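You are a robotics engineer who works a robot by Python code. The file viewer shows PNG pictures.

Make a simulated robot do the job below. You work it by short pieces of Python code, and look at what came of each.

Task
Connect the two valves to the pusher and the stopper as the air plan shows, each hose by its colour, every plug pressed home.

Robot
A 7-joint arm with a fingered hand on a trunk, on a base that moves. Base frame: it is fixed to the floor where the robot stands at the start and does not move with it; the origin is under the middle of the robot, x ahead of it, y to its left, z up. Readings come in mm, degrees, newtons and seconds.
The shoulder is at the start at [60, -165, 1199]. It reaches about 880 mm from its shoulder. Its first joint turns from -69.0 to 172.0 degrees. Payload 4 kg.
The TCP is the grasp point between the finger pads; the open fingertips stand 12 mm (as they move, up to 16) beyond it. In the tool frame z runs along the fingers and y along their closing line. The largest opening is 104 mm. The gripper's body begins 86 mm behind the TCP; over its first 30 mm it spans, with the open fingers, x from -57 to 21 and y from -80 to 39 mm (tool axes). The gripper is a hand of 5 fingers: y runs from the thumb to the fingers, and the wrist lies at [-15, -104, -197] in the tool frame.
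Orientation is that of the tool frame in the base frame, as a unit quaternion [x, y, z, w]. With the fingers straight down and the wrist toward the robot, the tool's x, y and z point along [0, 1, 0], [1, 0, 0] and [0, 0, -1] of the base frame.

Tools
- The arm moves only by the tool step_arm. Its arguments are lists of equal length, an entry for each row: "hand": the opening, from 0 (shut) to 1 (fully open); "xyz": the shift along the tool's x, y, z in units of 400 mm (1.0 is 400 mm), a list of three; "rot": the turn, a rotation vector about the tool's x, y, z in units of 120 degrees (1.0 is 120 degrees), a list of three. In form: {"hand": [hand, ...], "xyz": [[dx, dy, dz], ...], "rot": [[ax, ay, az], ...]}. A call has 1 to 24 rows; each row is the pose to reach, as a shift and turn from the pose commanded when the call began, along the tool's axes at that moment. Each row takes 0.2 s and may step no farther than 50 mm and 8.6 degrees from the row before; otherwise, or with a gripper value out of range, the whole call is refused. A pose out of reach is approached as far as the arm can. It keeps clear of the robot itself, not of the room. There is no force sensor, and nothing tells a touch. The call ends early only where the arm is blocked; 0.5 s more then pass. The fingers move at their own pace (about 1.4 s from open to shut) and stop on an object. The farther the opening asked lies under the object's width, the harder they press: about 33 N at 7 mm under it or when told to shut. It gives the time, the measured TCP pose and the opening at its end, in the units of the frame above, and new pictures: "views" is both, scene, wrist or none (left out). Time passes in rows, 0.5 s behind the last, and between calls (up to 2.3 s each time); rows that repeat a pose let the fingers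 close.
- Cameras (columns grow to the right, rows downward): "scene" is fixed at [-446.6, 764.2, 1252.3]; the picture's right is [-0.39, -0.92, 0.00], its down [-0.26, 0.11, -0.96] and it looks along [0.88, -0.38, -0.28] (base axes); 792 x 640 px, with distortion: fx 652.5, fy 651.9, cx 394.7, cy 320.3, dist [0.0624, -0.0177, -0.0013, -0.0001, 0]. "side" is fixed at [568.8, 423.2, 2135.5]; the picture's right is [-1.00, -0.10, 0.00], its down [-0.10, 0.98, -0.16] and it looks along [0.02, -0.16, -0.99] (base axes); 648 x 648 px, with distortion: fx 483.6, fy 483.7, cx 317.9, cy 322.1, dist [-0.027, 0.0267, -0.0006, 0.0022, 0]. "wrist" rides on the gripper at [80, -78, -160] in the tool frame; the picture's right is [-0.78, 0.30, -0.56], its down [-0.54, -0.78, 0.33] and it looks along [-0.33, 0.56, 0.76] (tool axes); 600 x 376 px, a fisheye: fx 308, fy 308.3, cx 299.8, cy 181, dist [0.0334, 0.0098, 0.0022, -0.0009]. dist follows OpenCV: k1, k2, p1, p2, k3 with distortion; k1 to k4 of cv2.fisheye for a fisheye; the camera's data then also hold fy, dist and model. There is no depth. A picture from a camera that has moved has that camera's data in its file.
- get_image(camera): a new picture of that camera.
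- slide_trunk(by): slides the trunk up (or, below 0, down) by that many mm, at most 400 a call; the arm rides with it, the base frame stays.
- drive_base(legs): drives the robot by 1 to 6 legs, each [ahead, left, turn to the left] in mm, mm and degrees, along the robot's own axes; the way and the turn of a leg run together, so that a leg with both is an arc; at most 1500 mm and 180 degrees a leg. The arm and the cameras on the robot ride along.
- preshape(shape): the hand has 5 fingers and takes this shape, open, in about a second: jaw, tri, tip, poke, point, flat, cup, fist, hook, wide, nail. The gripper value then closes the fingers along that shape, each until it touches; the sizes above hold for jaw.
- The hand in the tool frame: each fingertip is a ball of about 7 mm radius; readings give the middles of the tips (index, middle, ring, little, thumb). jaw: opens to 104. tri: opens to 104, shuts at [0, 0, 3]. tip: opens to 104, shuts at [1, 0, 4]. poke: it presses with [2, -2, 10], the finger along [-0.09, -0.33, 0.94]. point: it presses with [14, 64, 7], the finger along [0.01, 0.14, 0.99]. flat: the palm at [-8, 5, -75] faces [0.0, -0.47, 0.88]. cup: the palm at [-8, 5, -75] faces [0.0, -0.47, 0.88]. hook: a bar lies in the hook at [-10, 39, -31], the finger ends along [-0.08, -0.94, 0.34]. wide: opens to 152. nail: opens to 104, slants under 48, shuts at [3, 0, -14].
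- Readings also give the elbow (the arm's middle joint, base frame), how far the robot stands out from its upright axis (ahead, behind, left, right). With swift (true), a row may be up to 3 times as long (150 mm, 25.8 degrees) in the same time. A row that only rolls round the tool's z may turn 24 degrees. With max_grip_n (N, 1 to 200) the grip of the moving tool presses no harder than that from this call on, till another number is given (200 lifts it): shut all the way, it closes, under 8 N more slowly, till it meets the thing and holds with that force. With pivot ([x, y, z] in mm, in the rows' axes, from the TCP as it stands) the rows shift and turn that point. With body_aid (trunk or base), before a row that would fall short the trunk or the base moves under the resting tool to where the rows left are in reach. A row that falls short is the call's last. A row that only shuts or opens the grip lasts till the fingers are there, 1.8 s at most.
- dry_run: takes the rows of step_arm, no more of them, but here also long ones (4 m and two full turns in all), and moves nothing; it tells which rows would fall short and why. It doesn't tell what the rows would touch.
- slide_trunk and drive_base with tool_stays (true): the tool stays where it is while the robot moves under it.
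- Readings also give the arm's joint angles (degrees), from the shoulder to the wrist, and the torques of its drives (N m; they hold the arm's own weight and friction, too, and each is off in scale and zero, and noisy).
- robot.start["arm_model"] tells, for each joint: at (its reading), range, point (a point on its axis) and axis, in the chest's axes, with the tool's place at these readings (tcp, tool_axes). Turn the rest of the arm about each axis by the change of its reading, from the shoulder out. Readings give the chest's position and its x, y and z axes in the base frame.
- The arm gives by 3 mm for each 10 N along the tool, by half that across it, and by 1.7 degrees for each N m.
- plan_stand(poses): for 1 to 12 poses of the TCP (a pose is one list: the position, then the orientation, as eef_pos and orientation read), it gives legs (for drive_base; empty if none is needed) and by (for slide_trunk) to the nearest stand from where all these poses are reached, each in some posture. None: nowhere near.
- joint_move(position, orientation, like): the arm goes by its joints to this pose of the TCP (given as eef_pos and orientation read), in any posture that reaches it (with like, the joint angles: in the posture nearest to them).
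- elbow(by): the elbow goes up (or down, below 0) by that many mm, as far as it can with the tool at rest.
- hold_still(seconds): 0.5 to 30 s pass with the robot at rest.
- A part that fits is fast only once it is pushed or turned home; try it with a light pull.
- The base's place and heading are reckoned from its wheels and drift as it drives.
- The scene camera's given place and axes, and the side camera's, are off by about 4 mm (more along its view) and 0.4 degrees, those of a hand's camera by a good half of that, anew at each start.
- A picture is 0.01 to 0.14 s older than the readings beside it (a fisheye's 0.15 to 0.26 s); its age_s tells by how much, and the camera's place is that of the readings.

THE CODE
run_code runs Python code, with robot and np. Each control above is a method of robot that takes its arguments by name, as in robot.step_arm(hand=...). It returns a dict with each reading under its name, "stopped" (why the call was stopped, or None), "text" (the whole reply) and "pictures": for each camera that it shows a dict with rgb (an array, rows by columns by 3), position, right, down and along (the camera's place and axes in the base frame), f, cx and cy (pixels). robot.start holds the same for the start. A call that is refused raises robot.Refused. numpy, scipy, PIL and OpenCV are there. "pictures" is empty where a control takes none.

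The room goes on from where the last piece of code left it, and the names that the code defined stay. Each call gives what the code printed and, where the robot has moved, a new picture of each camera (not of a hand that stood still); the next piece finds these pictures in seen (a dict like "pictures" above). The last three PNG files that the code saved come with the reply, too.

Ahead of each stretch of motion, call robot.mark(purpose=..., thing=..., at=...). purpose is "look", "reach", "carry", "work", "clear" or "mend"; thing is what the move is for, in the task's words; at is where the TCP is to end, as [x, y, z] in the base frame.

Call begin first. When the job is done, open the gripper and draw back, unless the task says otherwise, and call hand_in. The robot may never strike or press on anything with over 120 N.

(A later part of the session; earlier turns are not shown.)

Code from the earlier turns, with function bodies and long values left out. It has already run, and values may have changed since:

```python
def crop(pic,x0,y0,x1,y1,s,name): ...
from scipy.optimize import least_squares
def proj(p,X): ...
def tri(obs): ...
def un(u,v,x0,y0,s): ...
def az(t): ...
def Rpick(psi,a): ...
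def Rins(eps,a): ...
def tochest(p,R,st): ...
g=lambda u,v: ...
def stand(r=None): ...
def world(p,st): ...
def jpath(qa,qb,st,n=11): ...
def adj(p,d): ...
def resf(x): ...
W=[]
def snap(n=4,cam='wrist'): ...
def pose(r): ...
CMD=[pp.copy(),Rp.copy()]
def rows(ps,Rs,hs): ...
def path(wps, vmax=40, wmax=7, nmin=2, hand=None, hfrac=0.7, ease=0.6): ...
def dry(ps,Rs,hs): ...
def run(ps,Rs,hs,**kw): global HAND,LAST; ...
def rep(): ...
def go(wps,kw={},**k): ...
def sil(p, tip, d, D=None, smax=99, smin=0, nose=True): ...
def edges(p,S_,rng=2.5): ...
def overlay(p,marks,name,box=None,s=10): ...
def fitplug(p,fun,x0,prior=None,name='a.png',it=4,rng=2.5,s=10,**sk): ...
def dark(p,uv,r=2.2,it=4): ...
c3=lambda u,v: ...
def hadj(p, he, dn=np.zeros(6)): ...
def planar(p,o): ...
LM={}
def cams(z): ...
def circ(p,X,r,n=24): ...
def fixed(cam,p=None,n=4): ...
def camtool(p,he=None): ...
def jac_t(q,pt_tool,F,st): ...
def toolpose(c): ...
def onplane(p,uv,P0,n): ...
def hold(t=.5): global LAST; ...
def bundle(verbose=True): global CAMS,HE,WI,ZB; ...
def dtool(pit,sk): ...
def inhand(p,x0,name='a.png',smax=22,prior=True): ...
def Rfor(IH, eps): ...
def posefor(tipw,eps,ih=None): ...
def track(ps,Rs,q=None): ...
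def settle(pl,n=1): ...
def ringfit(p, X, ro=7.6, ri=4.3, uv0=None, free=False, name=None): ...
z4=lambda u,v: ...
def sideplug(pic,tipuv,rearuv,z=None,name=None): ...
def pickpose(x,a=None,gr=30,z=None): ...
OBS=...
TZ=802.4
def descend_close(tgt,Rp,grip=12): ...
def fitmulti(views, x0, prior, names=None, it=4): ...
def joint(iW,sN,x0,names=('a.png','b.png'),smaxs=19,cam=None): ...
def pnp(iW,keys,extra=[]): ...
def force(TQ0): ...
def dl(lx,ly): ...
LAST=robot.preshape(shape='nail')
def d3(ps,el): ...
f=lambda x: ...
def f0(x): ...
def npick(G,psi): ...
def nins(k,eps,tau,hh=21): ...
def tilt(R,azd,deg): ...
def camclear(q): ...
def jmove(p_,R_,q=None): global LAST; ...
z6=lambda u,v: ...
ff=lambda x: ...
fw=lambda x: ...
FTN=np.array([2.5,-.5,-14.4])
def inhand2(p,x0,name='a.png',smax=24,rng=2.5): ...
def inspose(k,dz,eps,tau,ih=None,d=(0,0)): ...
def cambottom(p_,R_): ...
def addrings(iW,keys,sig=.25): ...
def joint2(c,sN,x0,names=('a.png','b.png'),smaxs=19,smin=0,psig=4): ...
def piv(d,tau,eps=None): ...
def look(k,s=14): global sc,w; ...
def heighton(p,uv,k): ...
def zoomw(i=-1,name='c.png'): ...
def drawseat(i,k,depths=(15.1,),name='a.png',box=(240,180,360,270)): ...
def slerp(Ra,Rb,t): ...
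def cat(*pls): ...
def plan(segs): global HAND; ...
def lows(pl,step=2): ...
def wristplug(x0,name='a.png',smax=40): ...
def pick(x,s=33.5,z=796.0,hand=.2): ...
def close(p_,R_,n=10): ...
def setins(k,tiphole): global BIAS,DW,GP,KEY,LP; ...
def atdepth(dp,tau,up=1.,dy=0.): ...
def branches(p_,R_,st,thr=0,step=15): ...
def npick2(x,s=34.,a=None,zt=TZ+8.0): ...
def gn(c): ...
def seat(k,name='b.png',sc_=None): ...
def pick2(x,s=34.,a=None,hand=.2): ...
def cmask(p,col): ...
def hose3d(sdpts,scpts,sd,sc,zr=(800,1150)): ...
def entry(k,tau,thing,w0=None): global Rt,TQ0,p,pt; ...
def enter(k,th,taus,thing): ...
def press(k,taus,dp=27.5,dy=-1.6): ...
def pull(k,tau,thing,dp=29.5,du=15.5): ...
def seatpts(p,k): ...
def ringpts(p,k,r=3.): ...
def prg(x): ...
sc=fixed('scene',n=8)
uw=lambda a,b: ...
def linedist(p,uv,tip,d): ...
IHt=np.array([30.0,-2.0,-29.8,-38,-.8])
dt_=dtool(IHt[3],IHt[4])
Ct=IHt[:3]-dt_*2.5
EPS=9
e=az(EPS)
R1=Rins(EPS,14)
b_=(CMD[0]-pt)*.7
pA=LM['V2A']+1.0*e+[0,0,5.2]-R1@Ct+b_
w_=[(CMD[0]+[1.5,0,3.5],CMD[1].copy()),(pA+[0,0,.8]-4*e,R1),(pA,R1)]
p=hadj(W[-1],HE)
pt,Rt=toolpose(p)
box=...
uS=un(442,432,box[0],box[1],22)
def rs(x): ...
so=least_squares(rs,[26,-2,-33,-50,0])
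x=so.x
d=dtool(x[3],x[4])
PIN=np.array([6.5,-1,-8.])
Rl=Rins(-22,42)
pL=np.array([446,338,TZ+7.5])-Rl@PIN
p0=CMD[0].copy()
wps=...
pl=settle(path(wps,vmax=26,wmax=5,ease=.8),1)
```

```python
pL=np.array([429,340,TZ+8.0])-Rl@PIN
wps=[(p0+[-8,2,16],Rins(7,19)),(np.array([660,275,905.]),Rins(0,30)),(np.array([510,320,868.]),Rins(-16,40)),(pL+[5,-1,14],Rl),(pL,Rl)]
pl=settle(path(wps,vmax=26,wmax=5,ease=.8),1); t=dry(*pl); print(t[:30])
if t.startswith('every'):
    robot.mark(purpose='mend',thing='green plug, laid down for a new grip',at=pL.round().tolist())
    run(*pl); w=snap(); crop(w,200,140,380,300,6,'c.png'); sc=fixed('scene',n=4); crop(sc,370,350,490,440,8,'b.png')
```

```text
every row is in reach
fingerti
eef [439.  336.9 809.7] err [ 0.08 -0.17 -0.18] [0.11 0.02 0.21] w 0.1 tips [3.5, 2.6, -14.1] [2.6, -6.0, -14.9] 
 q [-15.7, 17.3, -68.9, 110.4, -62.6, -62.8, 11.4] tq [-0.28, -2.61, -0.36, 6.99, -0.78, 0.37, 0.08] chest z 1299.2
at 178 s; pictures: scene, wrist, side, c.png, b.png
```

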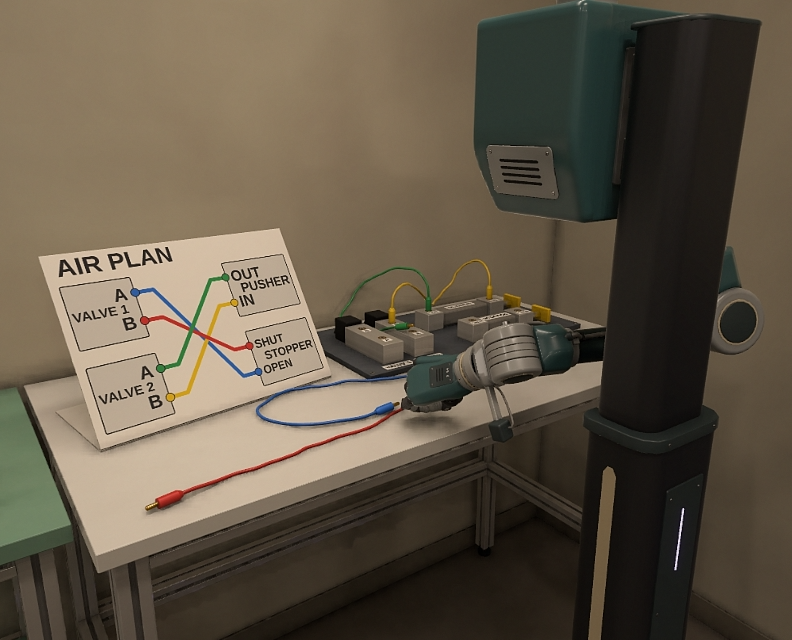

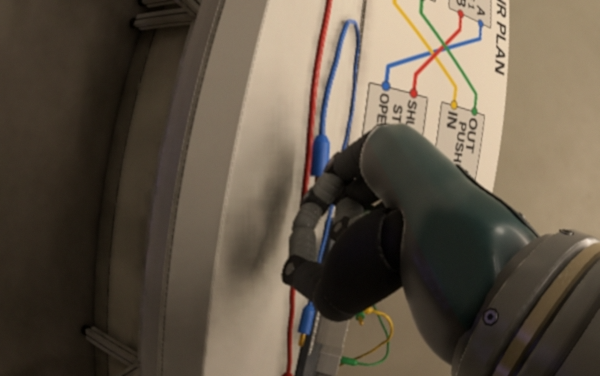

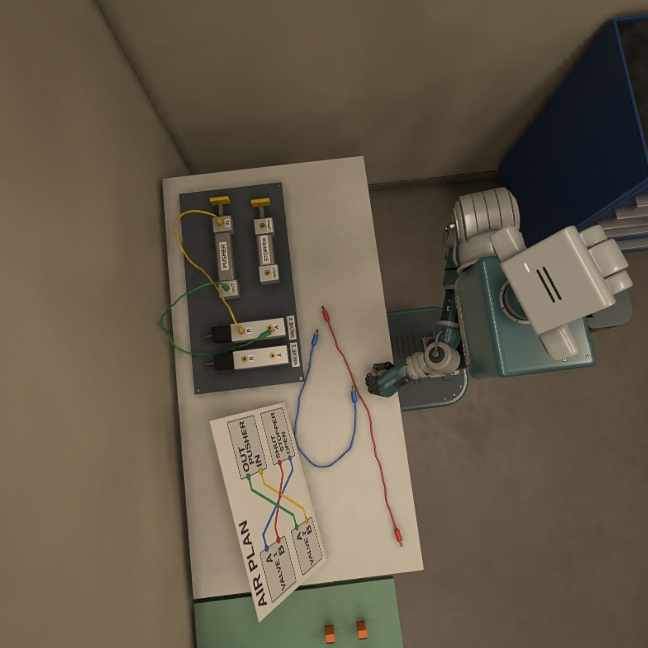

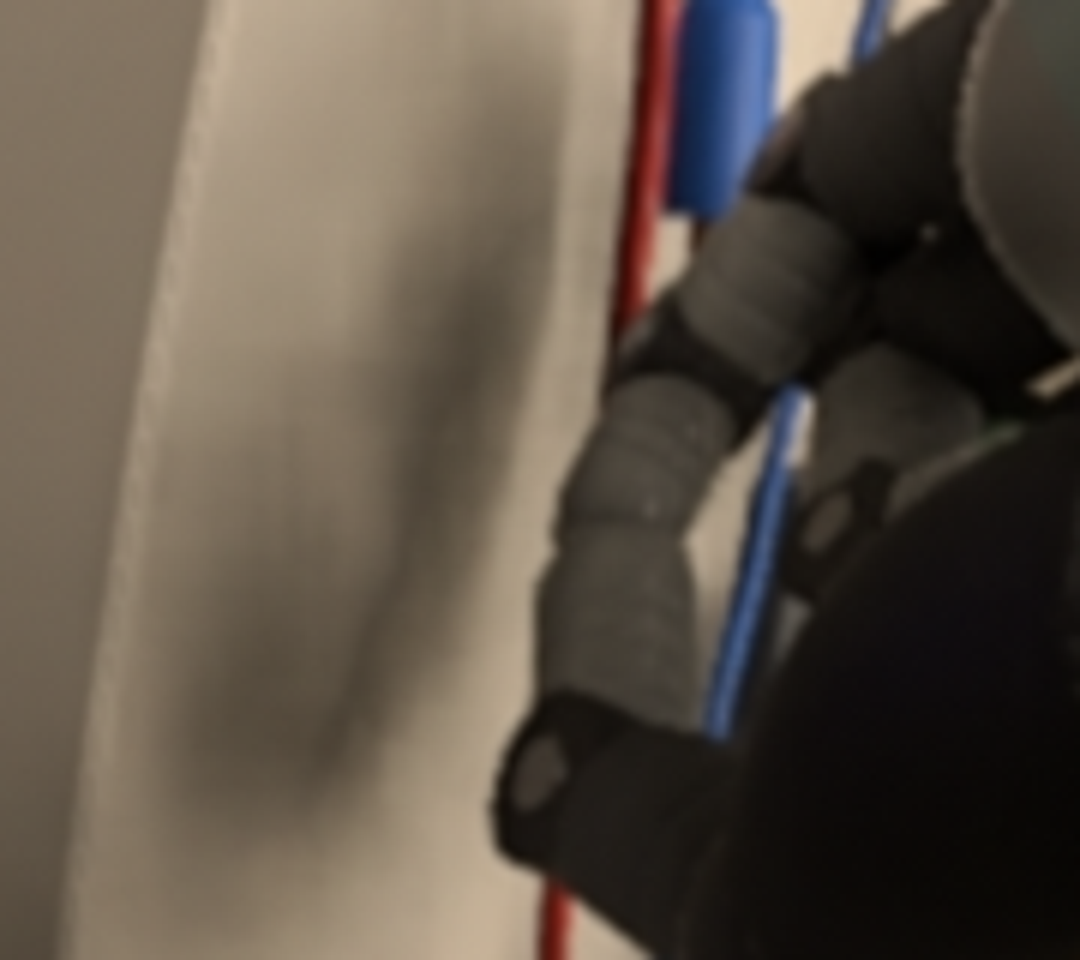

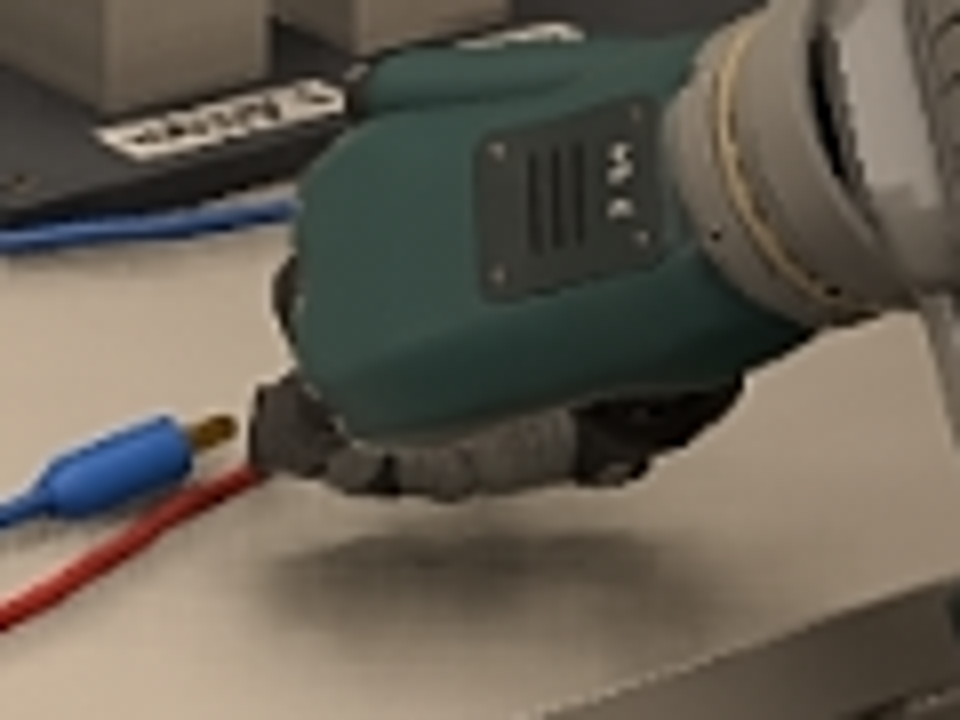

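```python
sc=fixed('scene',n=8); sd=fixed('side',n=8)
crop(sc,325,255,455,365,9,'a.png'); crop(sd,150,270,310,380,8,'b.png'); crop(sd,245,315,290,350,24,'c.png')
```

```text
at 178 s; pictures: a.png, b.png, c.png
```

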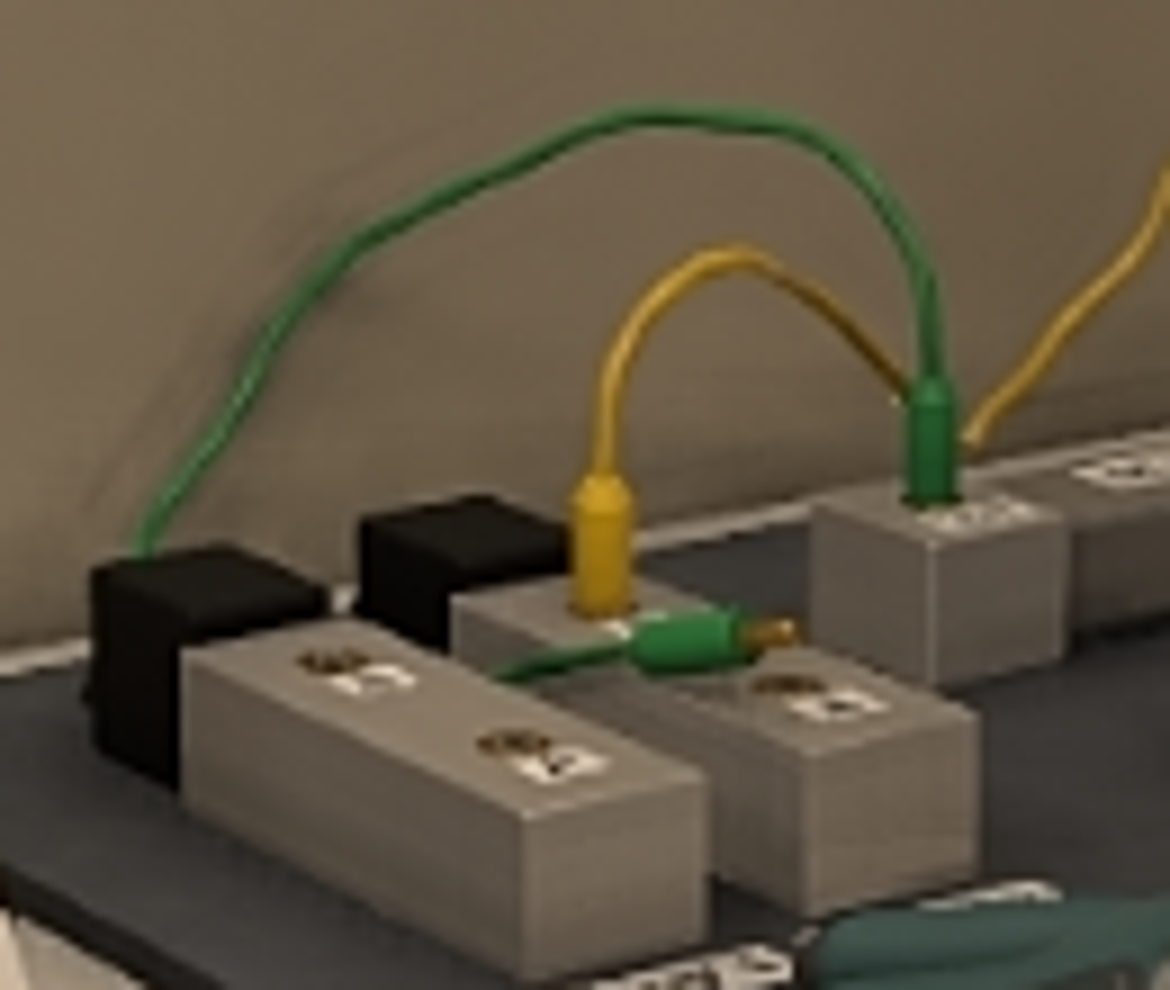

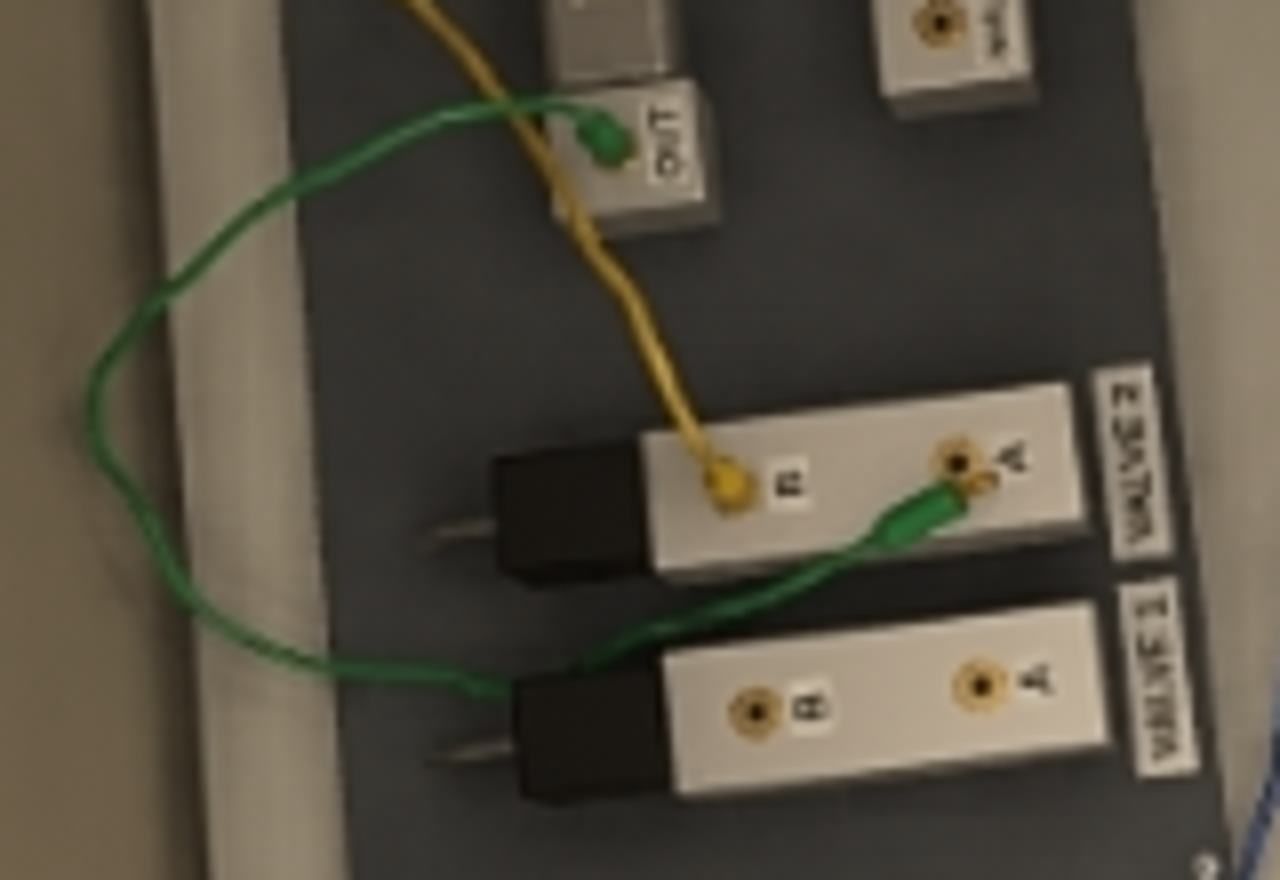

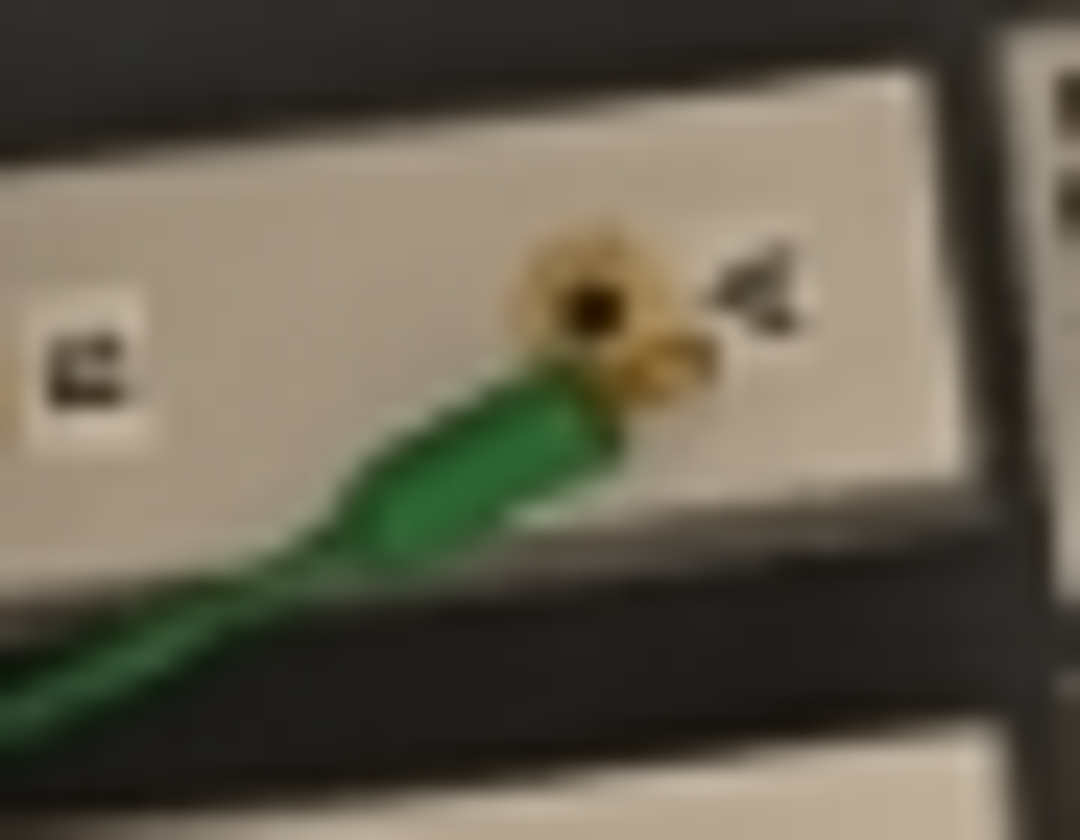

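```python
T1=tri([(sc,un(795,630,325,255,9)),(sd,un(715,352,245,315,24))]); T2=tri([(sc,un(628,650,325,255,9)),(sd,un(335,550,245,315,24))]); print(T1,T2,np.linalg.norm(T1[0]-T2[0]))
d=T1[0]-T2[0]; d/=np.linalg.norm(d); x0=np.r_[T1[0],np.degrees(np.arctan2(d[1],d[0]))%360,np.degrees(np.arcsin(d[2]))]; print(x0)
f=lambda x:(x[:3],d3(x[3],x[4]))
x,sg=fitmulti([(sc,f,{},1.5,.3),(sd,f,{},1.3,.3)],x0,lambda x:(x-x0)/[3,3,3,8,8],('a.png','b.png')); print(x,sg); gx=x.copy()
G=x[:3]-d3(x[3],x[4])*33.5; print('grasp',G,'height over top',G[2]-LM['V2A'][2],'v',(G-LM['V2A'])@az(102.3))
```

```text
(array([695.4 , 246.31, 871.12]), [array([ 0., -0.]), array([-0.,  0.])]) (array([736.35, 269.97, 857.54]), [array([-0.1,  0. ]), array([ 0.1, -0.1])]) 49.20753073458177
[695.4  246.31 871.12 210.02  16.02]
[696.15 245.7  870.43 209.92  16.52] [0.35 0.36 0.28 0.84 0.64]
grasp [723.98 261.71 860.9 ] height over top 8.253277241240426 v 18.141403258073012
at 178 s; pictures: a.png, b.png
```

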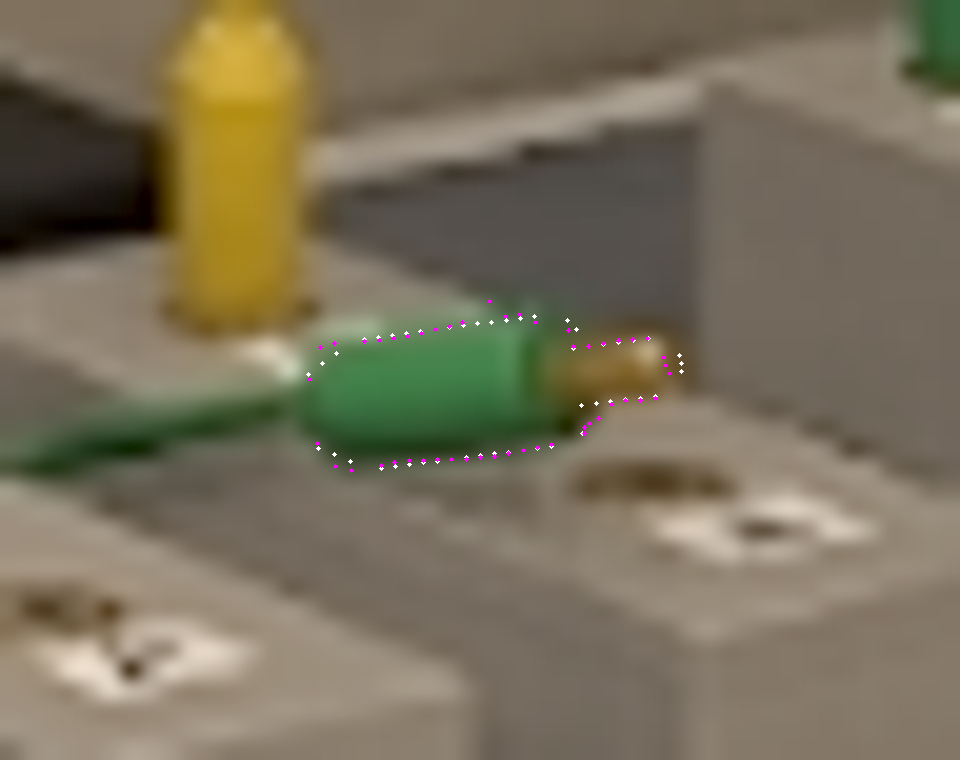

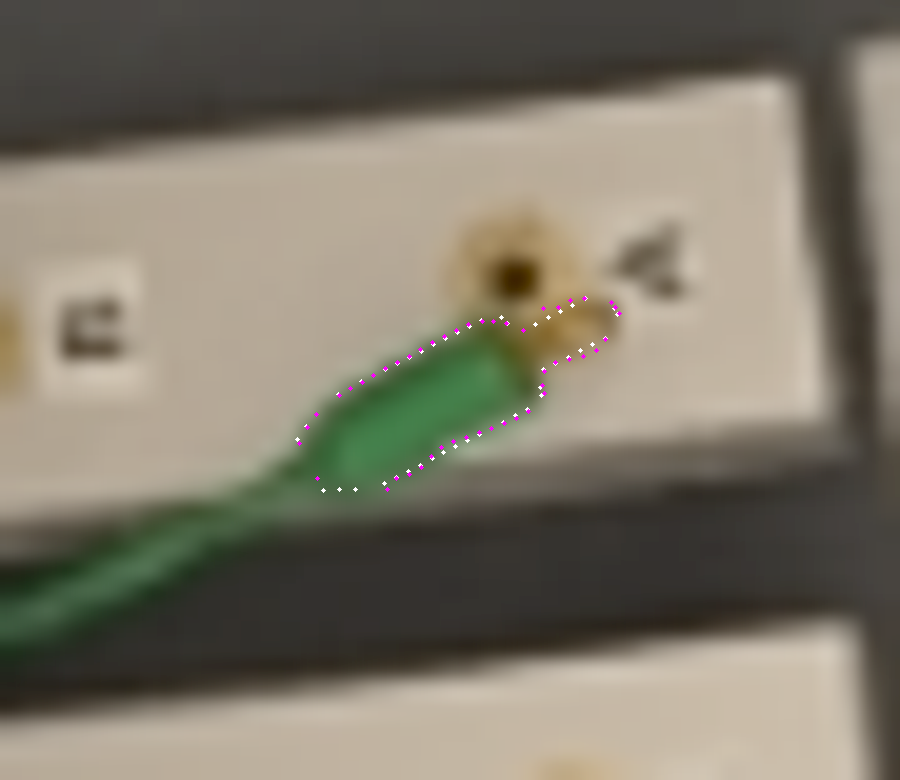

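```python
def pick3(x,s=32.5,a=22,dz=-.3):
    G=x[:3]-d3(x[3],x[4])*s; R=Rpick(x[3],a); return G+[0,0,dz]-R@FTN,R
pG,Rg=pick3(gx); print(pG); branches(pG,Rg,stand(),8)
R0=CMD[1].copy(); p0=CMD[0].copy()
wps=[(p0+[20,-5,35],slerp(R0,Rg,.06)),(np.array([590,295,915.]),slerp(R0,Rg,.55)),(pG+[-8,-4,40],Rg)]
pl=settle(path(wps,vmax=40,wmax=7,ease=.6,hand=.2),1); print(len(pl[0])); lows(pl,2); print(dry(*cat(pl,(pG[None],Rg[None],np.array([.2])))))
```

```text
[720.24 260.14 846.6 ]
L 637
   -135 [  78.   11. -137.   38.  -15.   76.   81.] 10.0
   -120 [  74.   14. -122.   38.  149.  -78.  -94.] 14.6
   -120 [  74.   14. -122.   38.  -31.   78.   86.] 25.0
   -105 [  70.   16. -107.   38.  135.  -81.  -90.] 29.4
   -105 [  70.   16. -107.   38.  -45.   81.   90.] 34.0
   -90 [ 65.  16. -91.  38. 120. -85. -87.] 30.0
   -90 [ 65.  16. -91.  38. -60.  85.  93.] 30.0
   -75 [ 60.  16. -75.  38. 106. -90. -85.] 25.4
   -75 [ 60.  16. -75.  38. -74.  90.  95.] 25.4
   -60 [ 55.  14. -60.  38.  92. -95. -84.] 20.5
   -60 [ 55.  14. -60.  38. -88.  95.  96.] 20.5
   -45 [  51.   11.  -45.   38.   77. -100.  -85.] 15.5
   -45 [  51.   11.  -45.   38. -103.  100.   95.] 15.5
   -30 [  49.    7.  -30.   38.   63. -104.  -86.] 10.7
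   -30 [  49.    7.  -30.   38. -117.  104.   94.] 10.7
15
tcp [448. 335. 828.] low [451. 360. 829.] cam [261. 323. 882.] 868
tcp [478. 327. 863.] low [480. 353. 863.] cam [302. 300. 942.] 929
tcp [522. 315. 894.] low [520. 340. 894.] cam [ 371.  268. 1008.] 997
tcp [573. 300. 914.] low [568. 325. 914.] cam [ 461.  236. 1060.] 1050
tcp [624. 285. 914.] low [615. 309. 915.] cam [ 559.  210. 1082.] 1072
tcp [669. 271. 906.] low [657. 293. 909.] cam [ 649.  193. 1084.] 1074
tcp [702. 260. 892.] low [689. 281. 898.] cam [ 718.  184. 1071.] 1062
tcp [712. 256. 887.] low [724. 234. 892.] cam [ 739.  181. 1065.] 1055
every row is in reach
fingertips at the last pose, as now bent (base frame): [[721.0, 263.0, 861.0], [747.0, 272.0, 897.0], [764.0, 280.0, 898.0], [776.0, 286.0, 898.0], [727.0, 257.0, 861.0]]
at 178 s; pictures: scene, wrist, side
```

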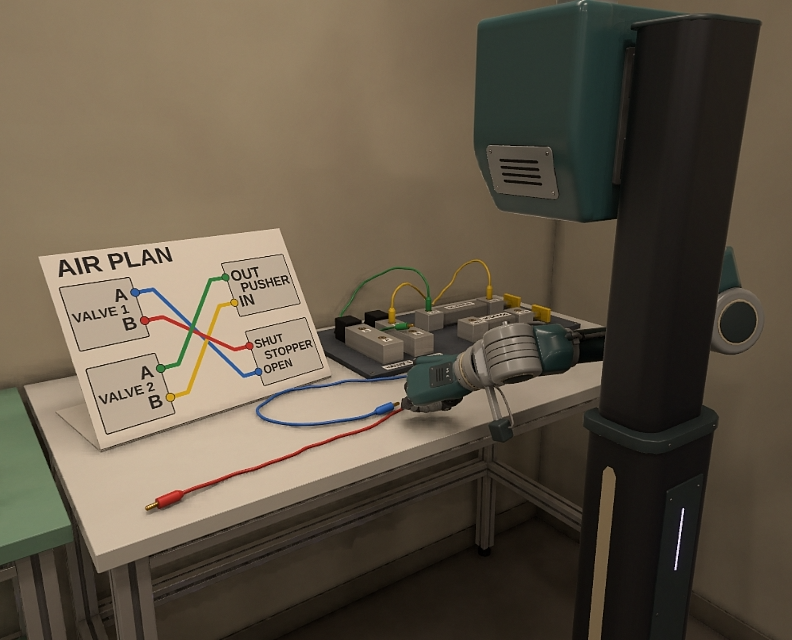

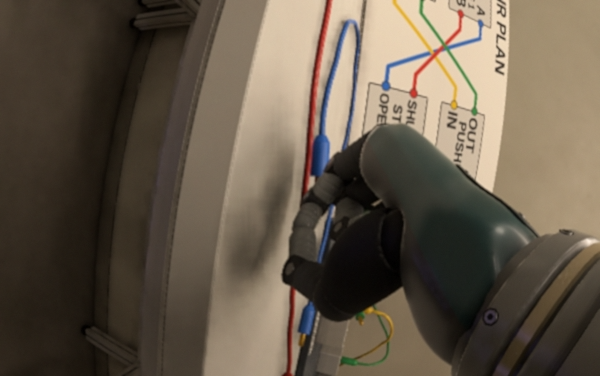

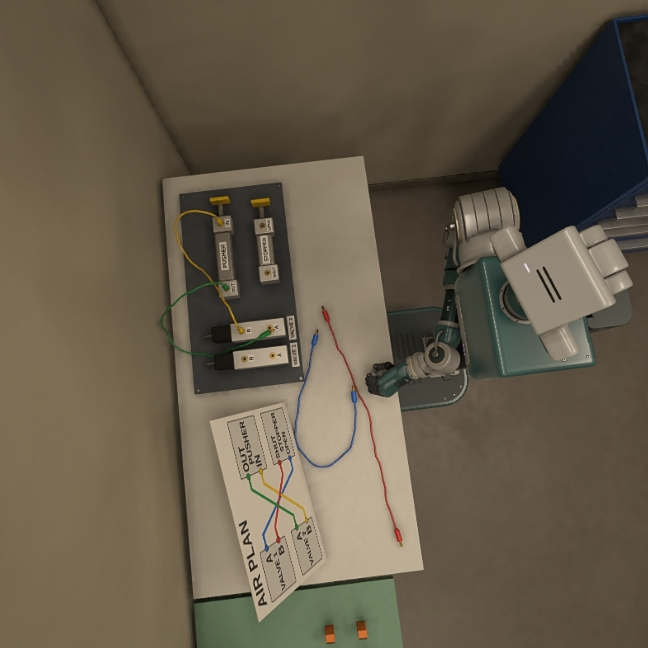

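```python
robot.mark(purpose='mend',thing='new grip on the green plug lying on valve 2',at=pG.round().tolist())
run(*settle(pl,1),max_grip_n=10)
w=snap(); crop(w,190,140,380,310,6,'c.png')
iW=len(W)-1; p=hadj(W[-1],HE)
overlay(p,[(proj(p,np.array([s_[0] for s_ in sil(p,*f(gx))])),(255,255,255)),(ringpts(p,'V2A',8),(0,255,255)),(ringpts(p,'V1A',8),(0,255,255))],'a.png',s=8)
```

```text
eef [712.6 256.9 885.9] err [ 0.36  0.76 -0.7 ] [ 0.25  0.01 -0.11] w 20.2 tips [3.3, 17.0, -13.0] [2.2, -18.0, -15.0] 
 q [48.6, 15.7, -41.9, 53.2, 78.7, -104.2, -75.3] tq [18.74, 1.29, 4.68, 4.69, 0.83, -0.37, 0.0] chest z 1297.8
at 183 s; pictures: scene, wrist, side, c.png, a.png
```

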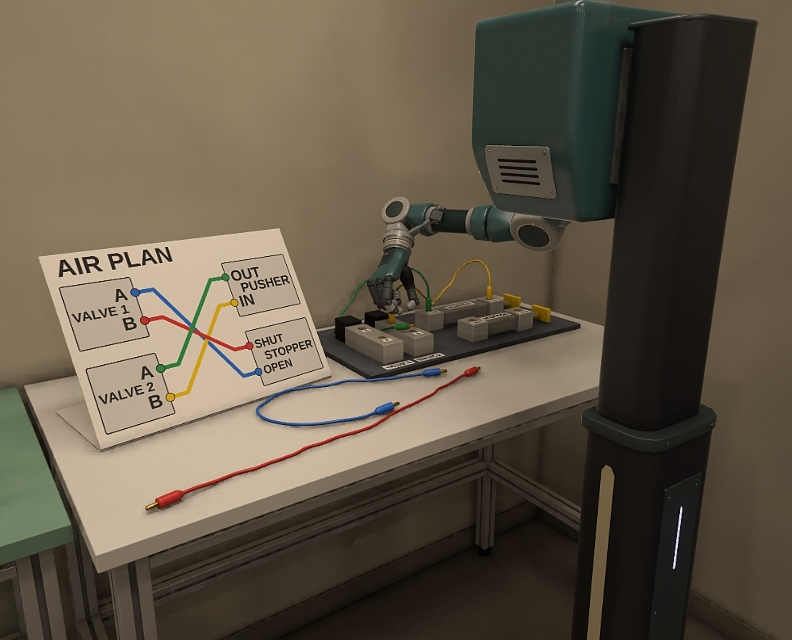

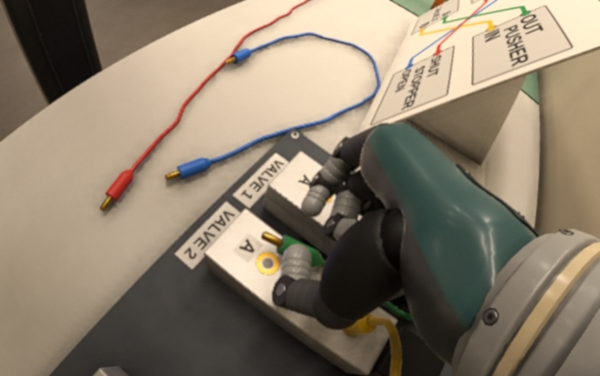

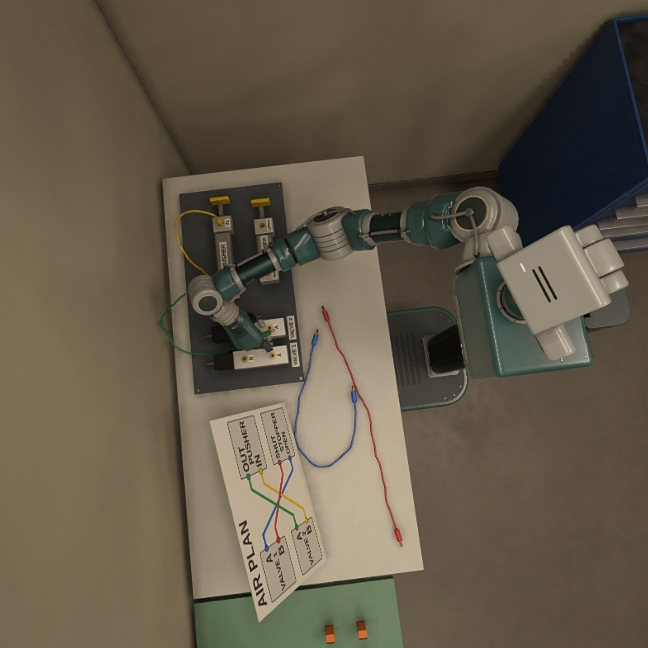

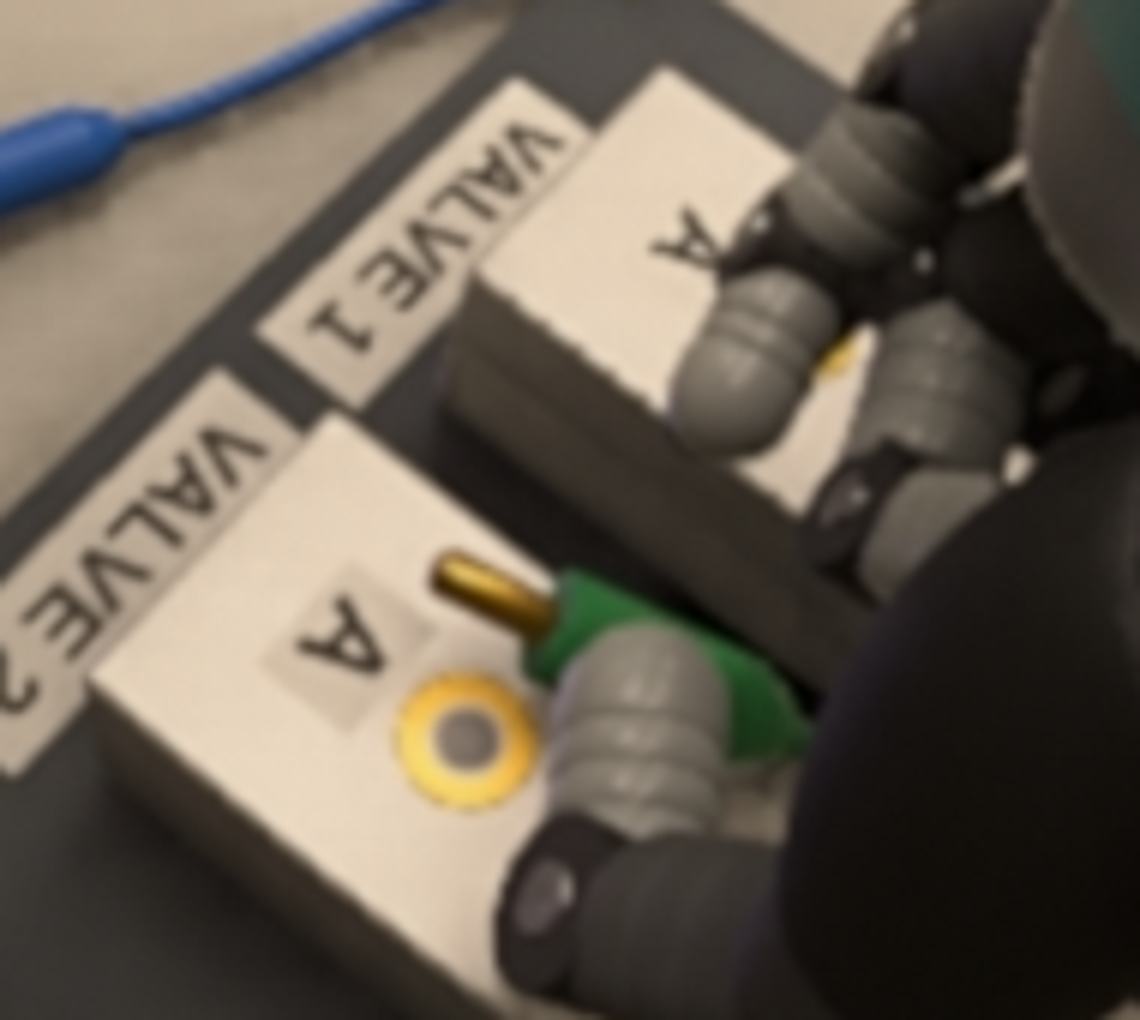

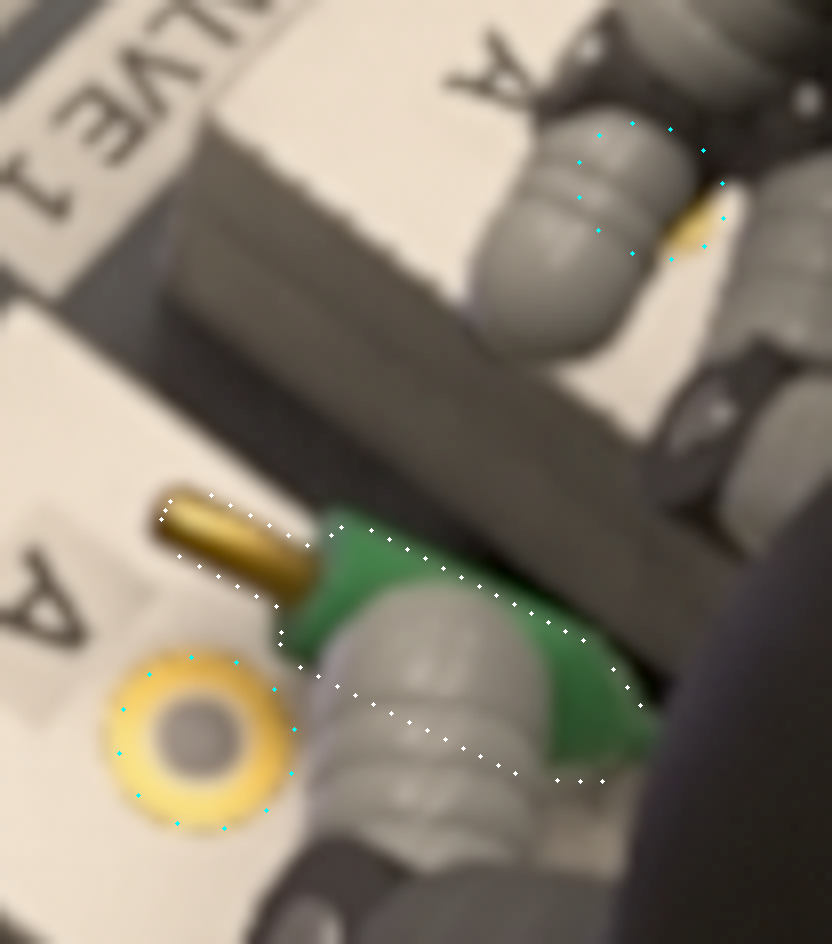

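```python
x,sg=fitmulti([(p,f,dict(smax=19),2.2,.3),(sc,f,{},1.3,.5),(sd,f,{},1.2,.5)],gx+[-.5,.5,0,0,0],lambda x:(x-gx)/[2,2,1,3,3],('a.png',None,None)); print(x,sg)
pk,Rk=pick3(x,s=32.5,a=22,dz=-.5)
run(*settle(path([(pk+[0,0,13],Rk),(pk,Rk)],vmax=11,ease=.8),1)); w=snap(); crop(w,220,160,380,300,5,'b.png')
```

```text
[695.17 245.18 870.71 209.98  16.45] [0.14 0.14 0.3  0.59 0.69]
eef [720.1 258.5 848.1] err [ 0.84 -1.16  1.38] [ 0.13  0.12 -0.01] w 20.2 tips [3.3, 17.0, -13.0] [2.2, -18.0, -15.0] 
 q [49.7, 12.2, -43.3, 41.9, 76.5, -100.4, -82.9] tq [18.24, 1.01, 3.75, 5.21, 0.7, -0.3, 0.03] chest z 1297.7
at 184 s; pictures: scene, wrist, side, a.png, b.png
```

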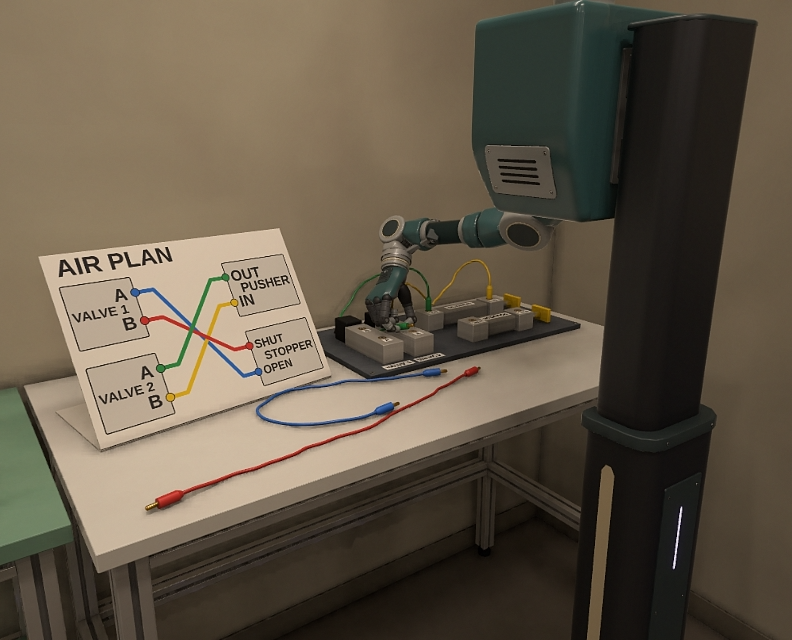

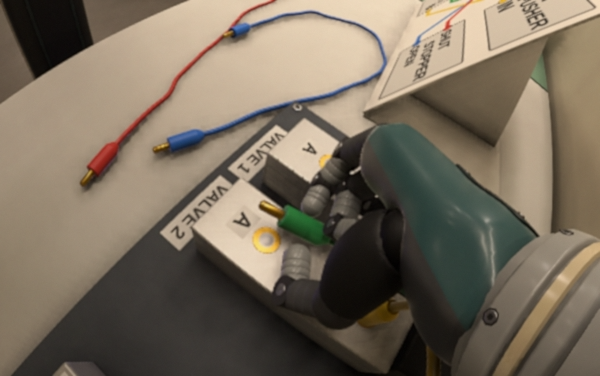

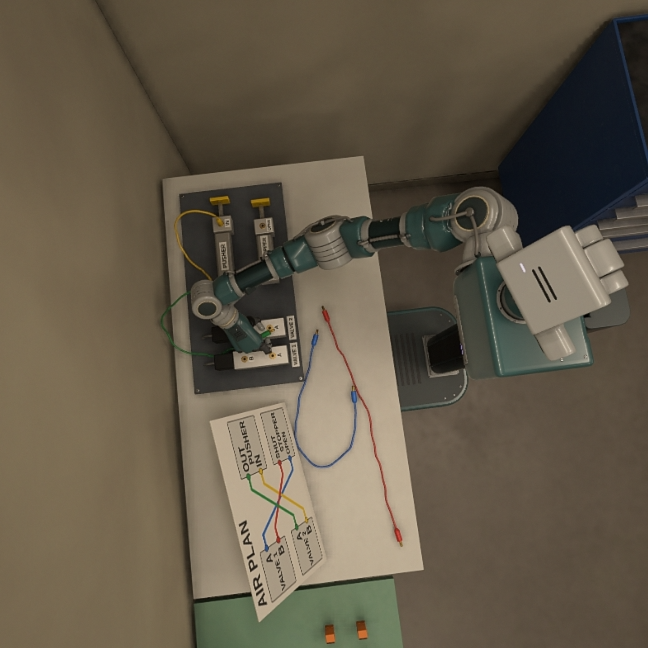

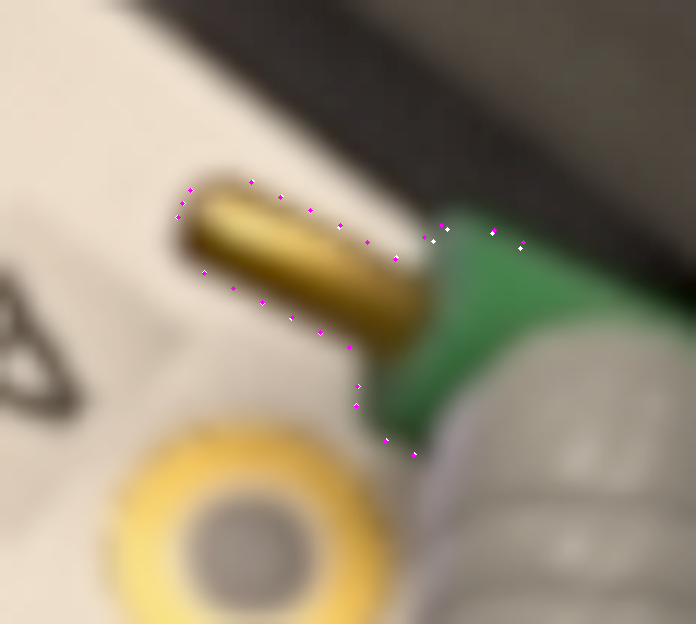

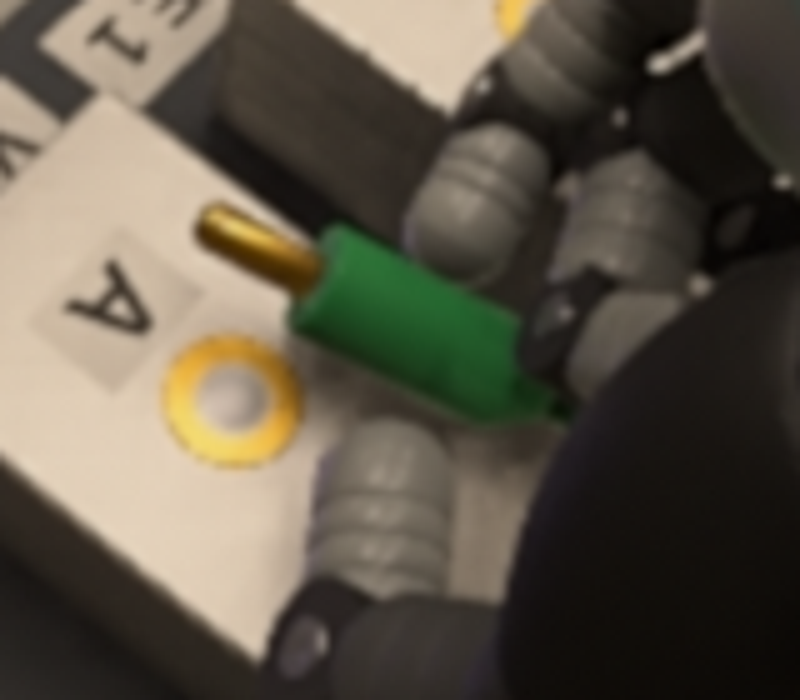

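```python
c_=pnp(len(W)-1,['V2A']); pt,Rt=toolpose(c_)
sc=fixed('scene',n=6)
x2,sg=fitmulti([(c_,f,dict(smax=34),2.5,.3),(sc,f,dict(smax=20),1.3,.5)],x,lambda y:(y-x)/[2,2,.6,3,2],('a.png','b.png')); print(x2,sg)
G=x2[:3]-d3(x2[3],x2[4])*32; print('grasp point in tool',Rt.T@(G-pt),'want',[2.6,-.8,-13.8],'tips over top',(pt+Rt@np.array(LAST['fingertips'][4]))[2]-LM['V2A'][2],'tool-cmd',pt-CMD[0])
```

```text
pnp [ 0.5  -0.58 -0.25  0.   -0.    0.01] res [-0.01  0.07]
[695.71 245.23 870.6  211.99  16.02] [0.21 0.16 0.33 0.71 1.22]
grasp point in tool [  0.97   2.35 -14.44] want [2.6, -0.8, -13.8] tips over top 10.059721613591478 tool-cmd [-0.19 -2.38  1.28]
at 184 s; pictures: a.png, b.png
```

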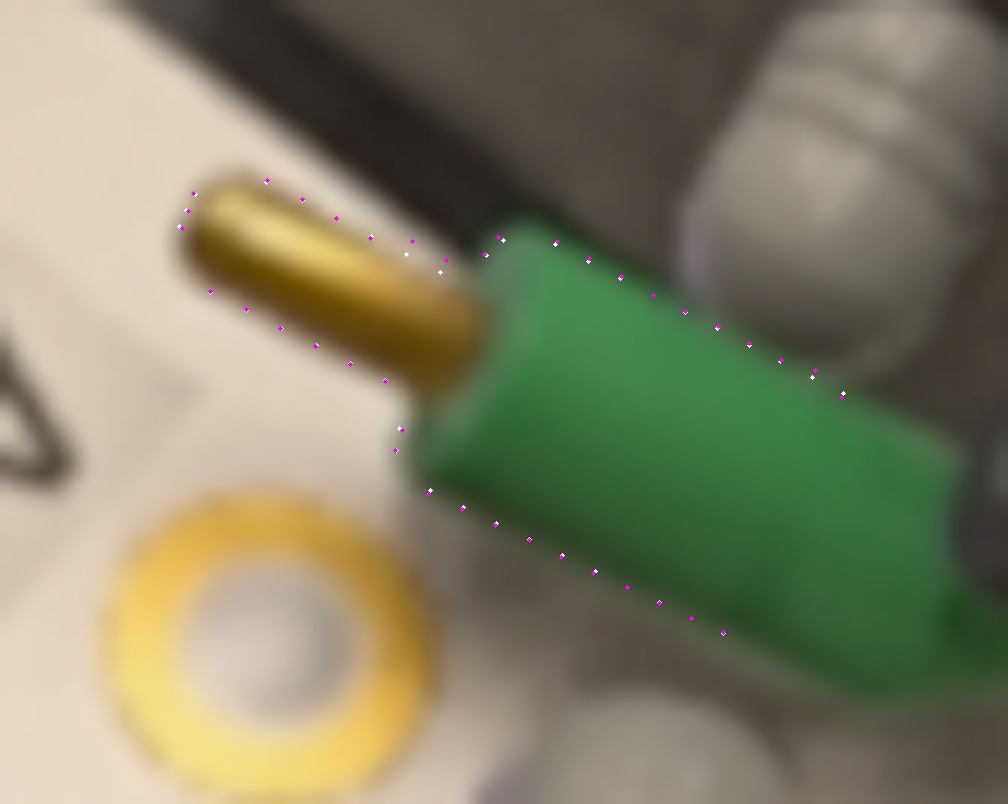

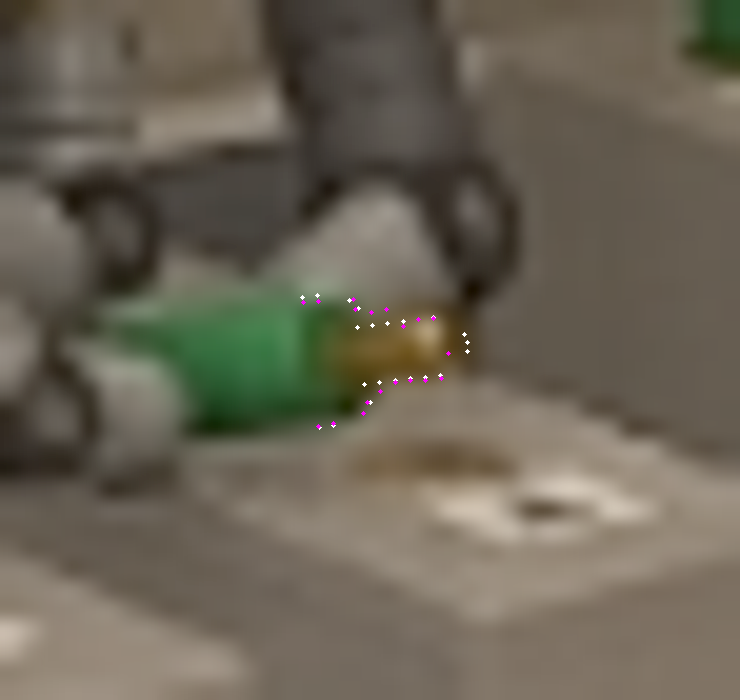

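```python
pk2=CMD[0]+CMD[1]@[-1.6,3.0,.3]
pl=plan([([(pk2,Rk)],dict(nmin=2)),([(pk2+[0,0,-.5],Rk)],dict(nmin=3,hand=0.,hfrac=.3))])
run(*settle(pl,1),max_grip_n=10); w=snap(); crop(w,220,160,380,300,5,'b.png')
IH=inhand2(W[-1],[34.3,-1.2,-10.5,6,0],name='a.png',smax=26)
```

```text
eef [720.8 263.1 846.5] err [1.86 0.16 1.16] [ 0.13  0.12 -0.01] w 8.5 tips [3.8, 10.1, -13.4] [2.7, -13.2, -15.8] 
 q [49.9, 11.6, -43.3, 41.4, 76.3, -100.2, -82.9] tq [18.81, 0.47, 3.82, 4.9, 0.77, -0.38, -0.05] chest z 1297.8
fit rms px 0.43 n 31 / 31
in hand [ 36.43  -4.11 -15.86   2.74  -4.39] at the tips [  2.8   -1.53 -17.48]
at 186 s; pictures: scene, wrist, side, b.png, a.png
```

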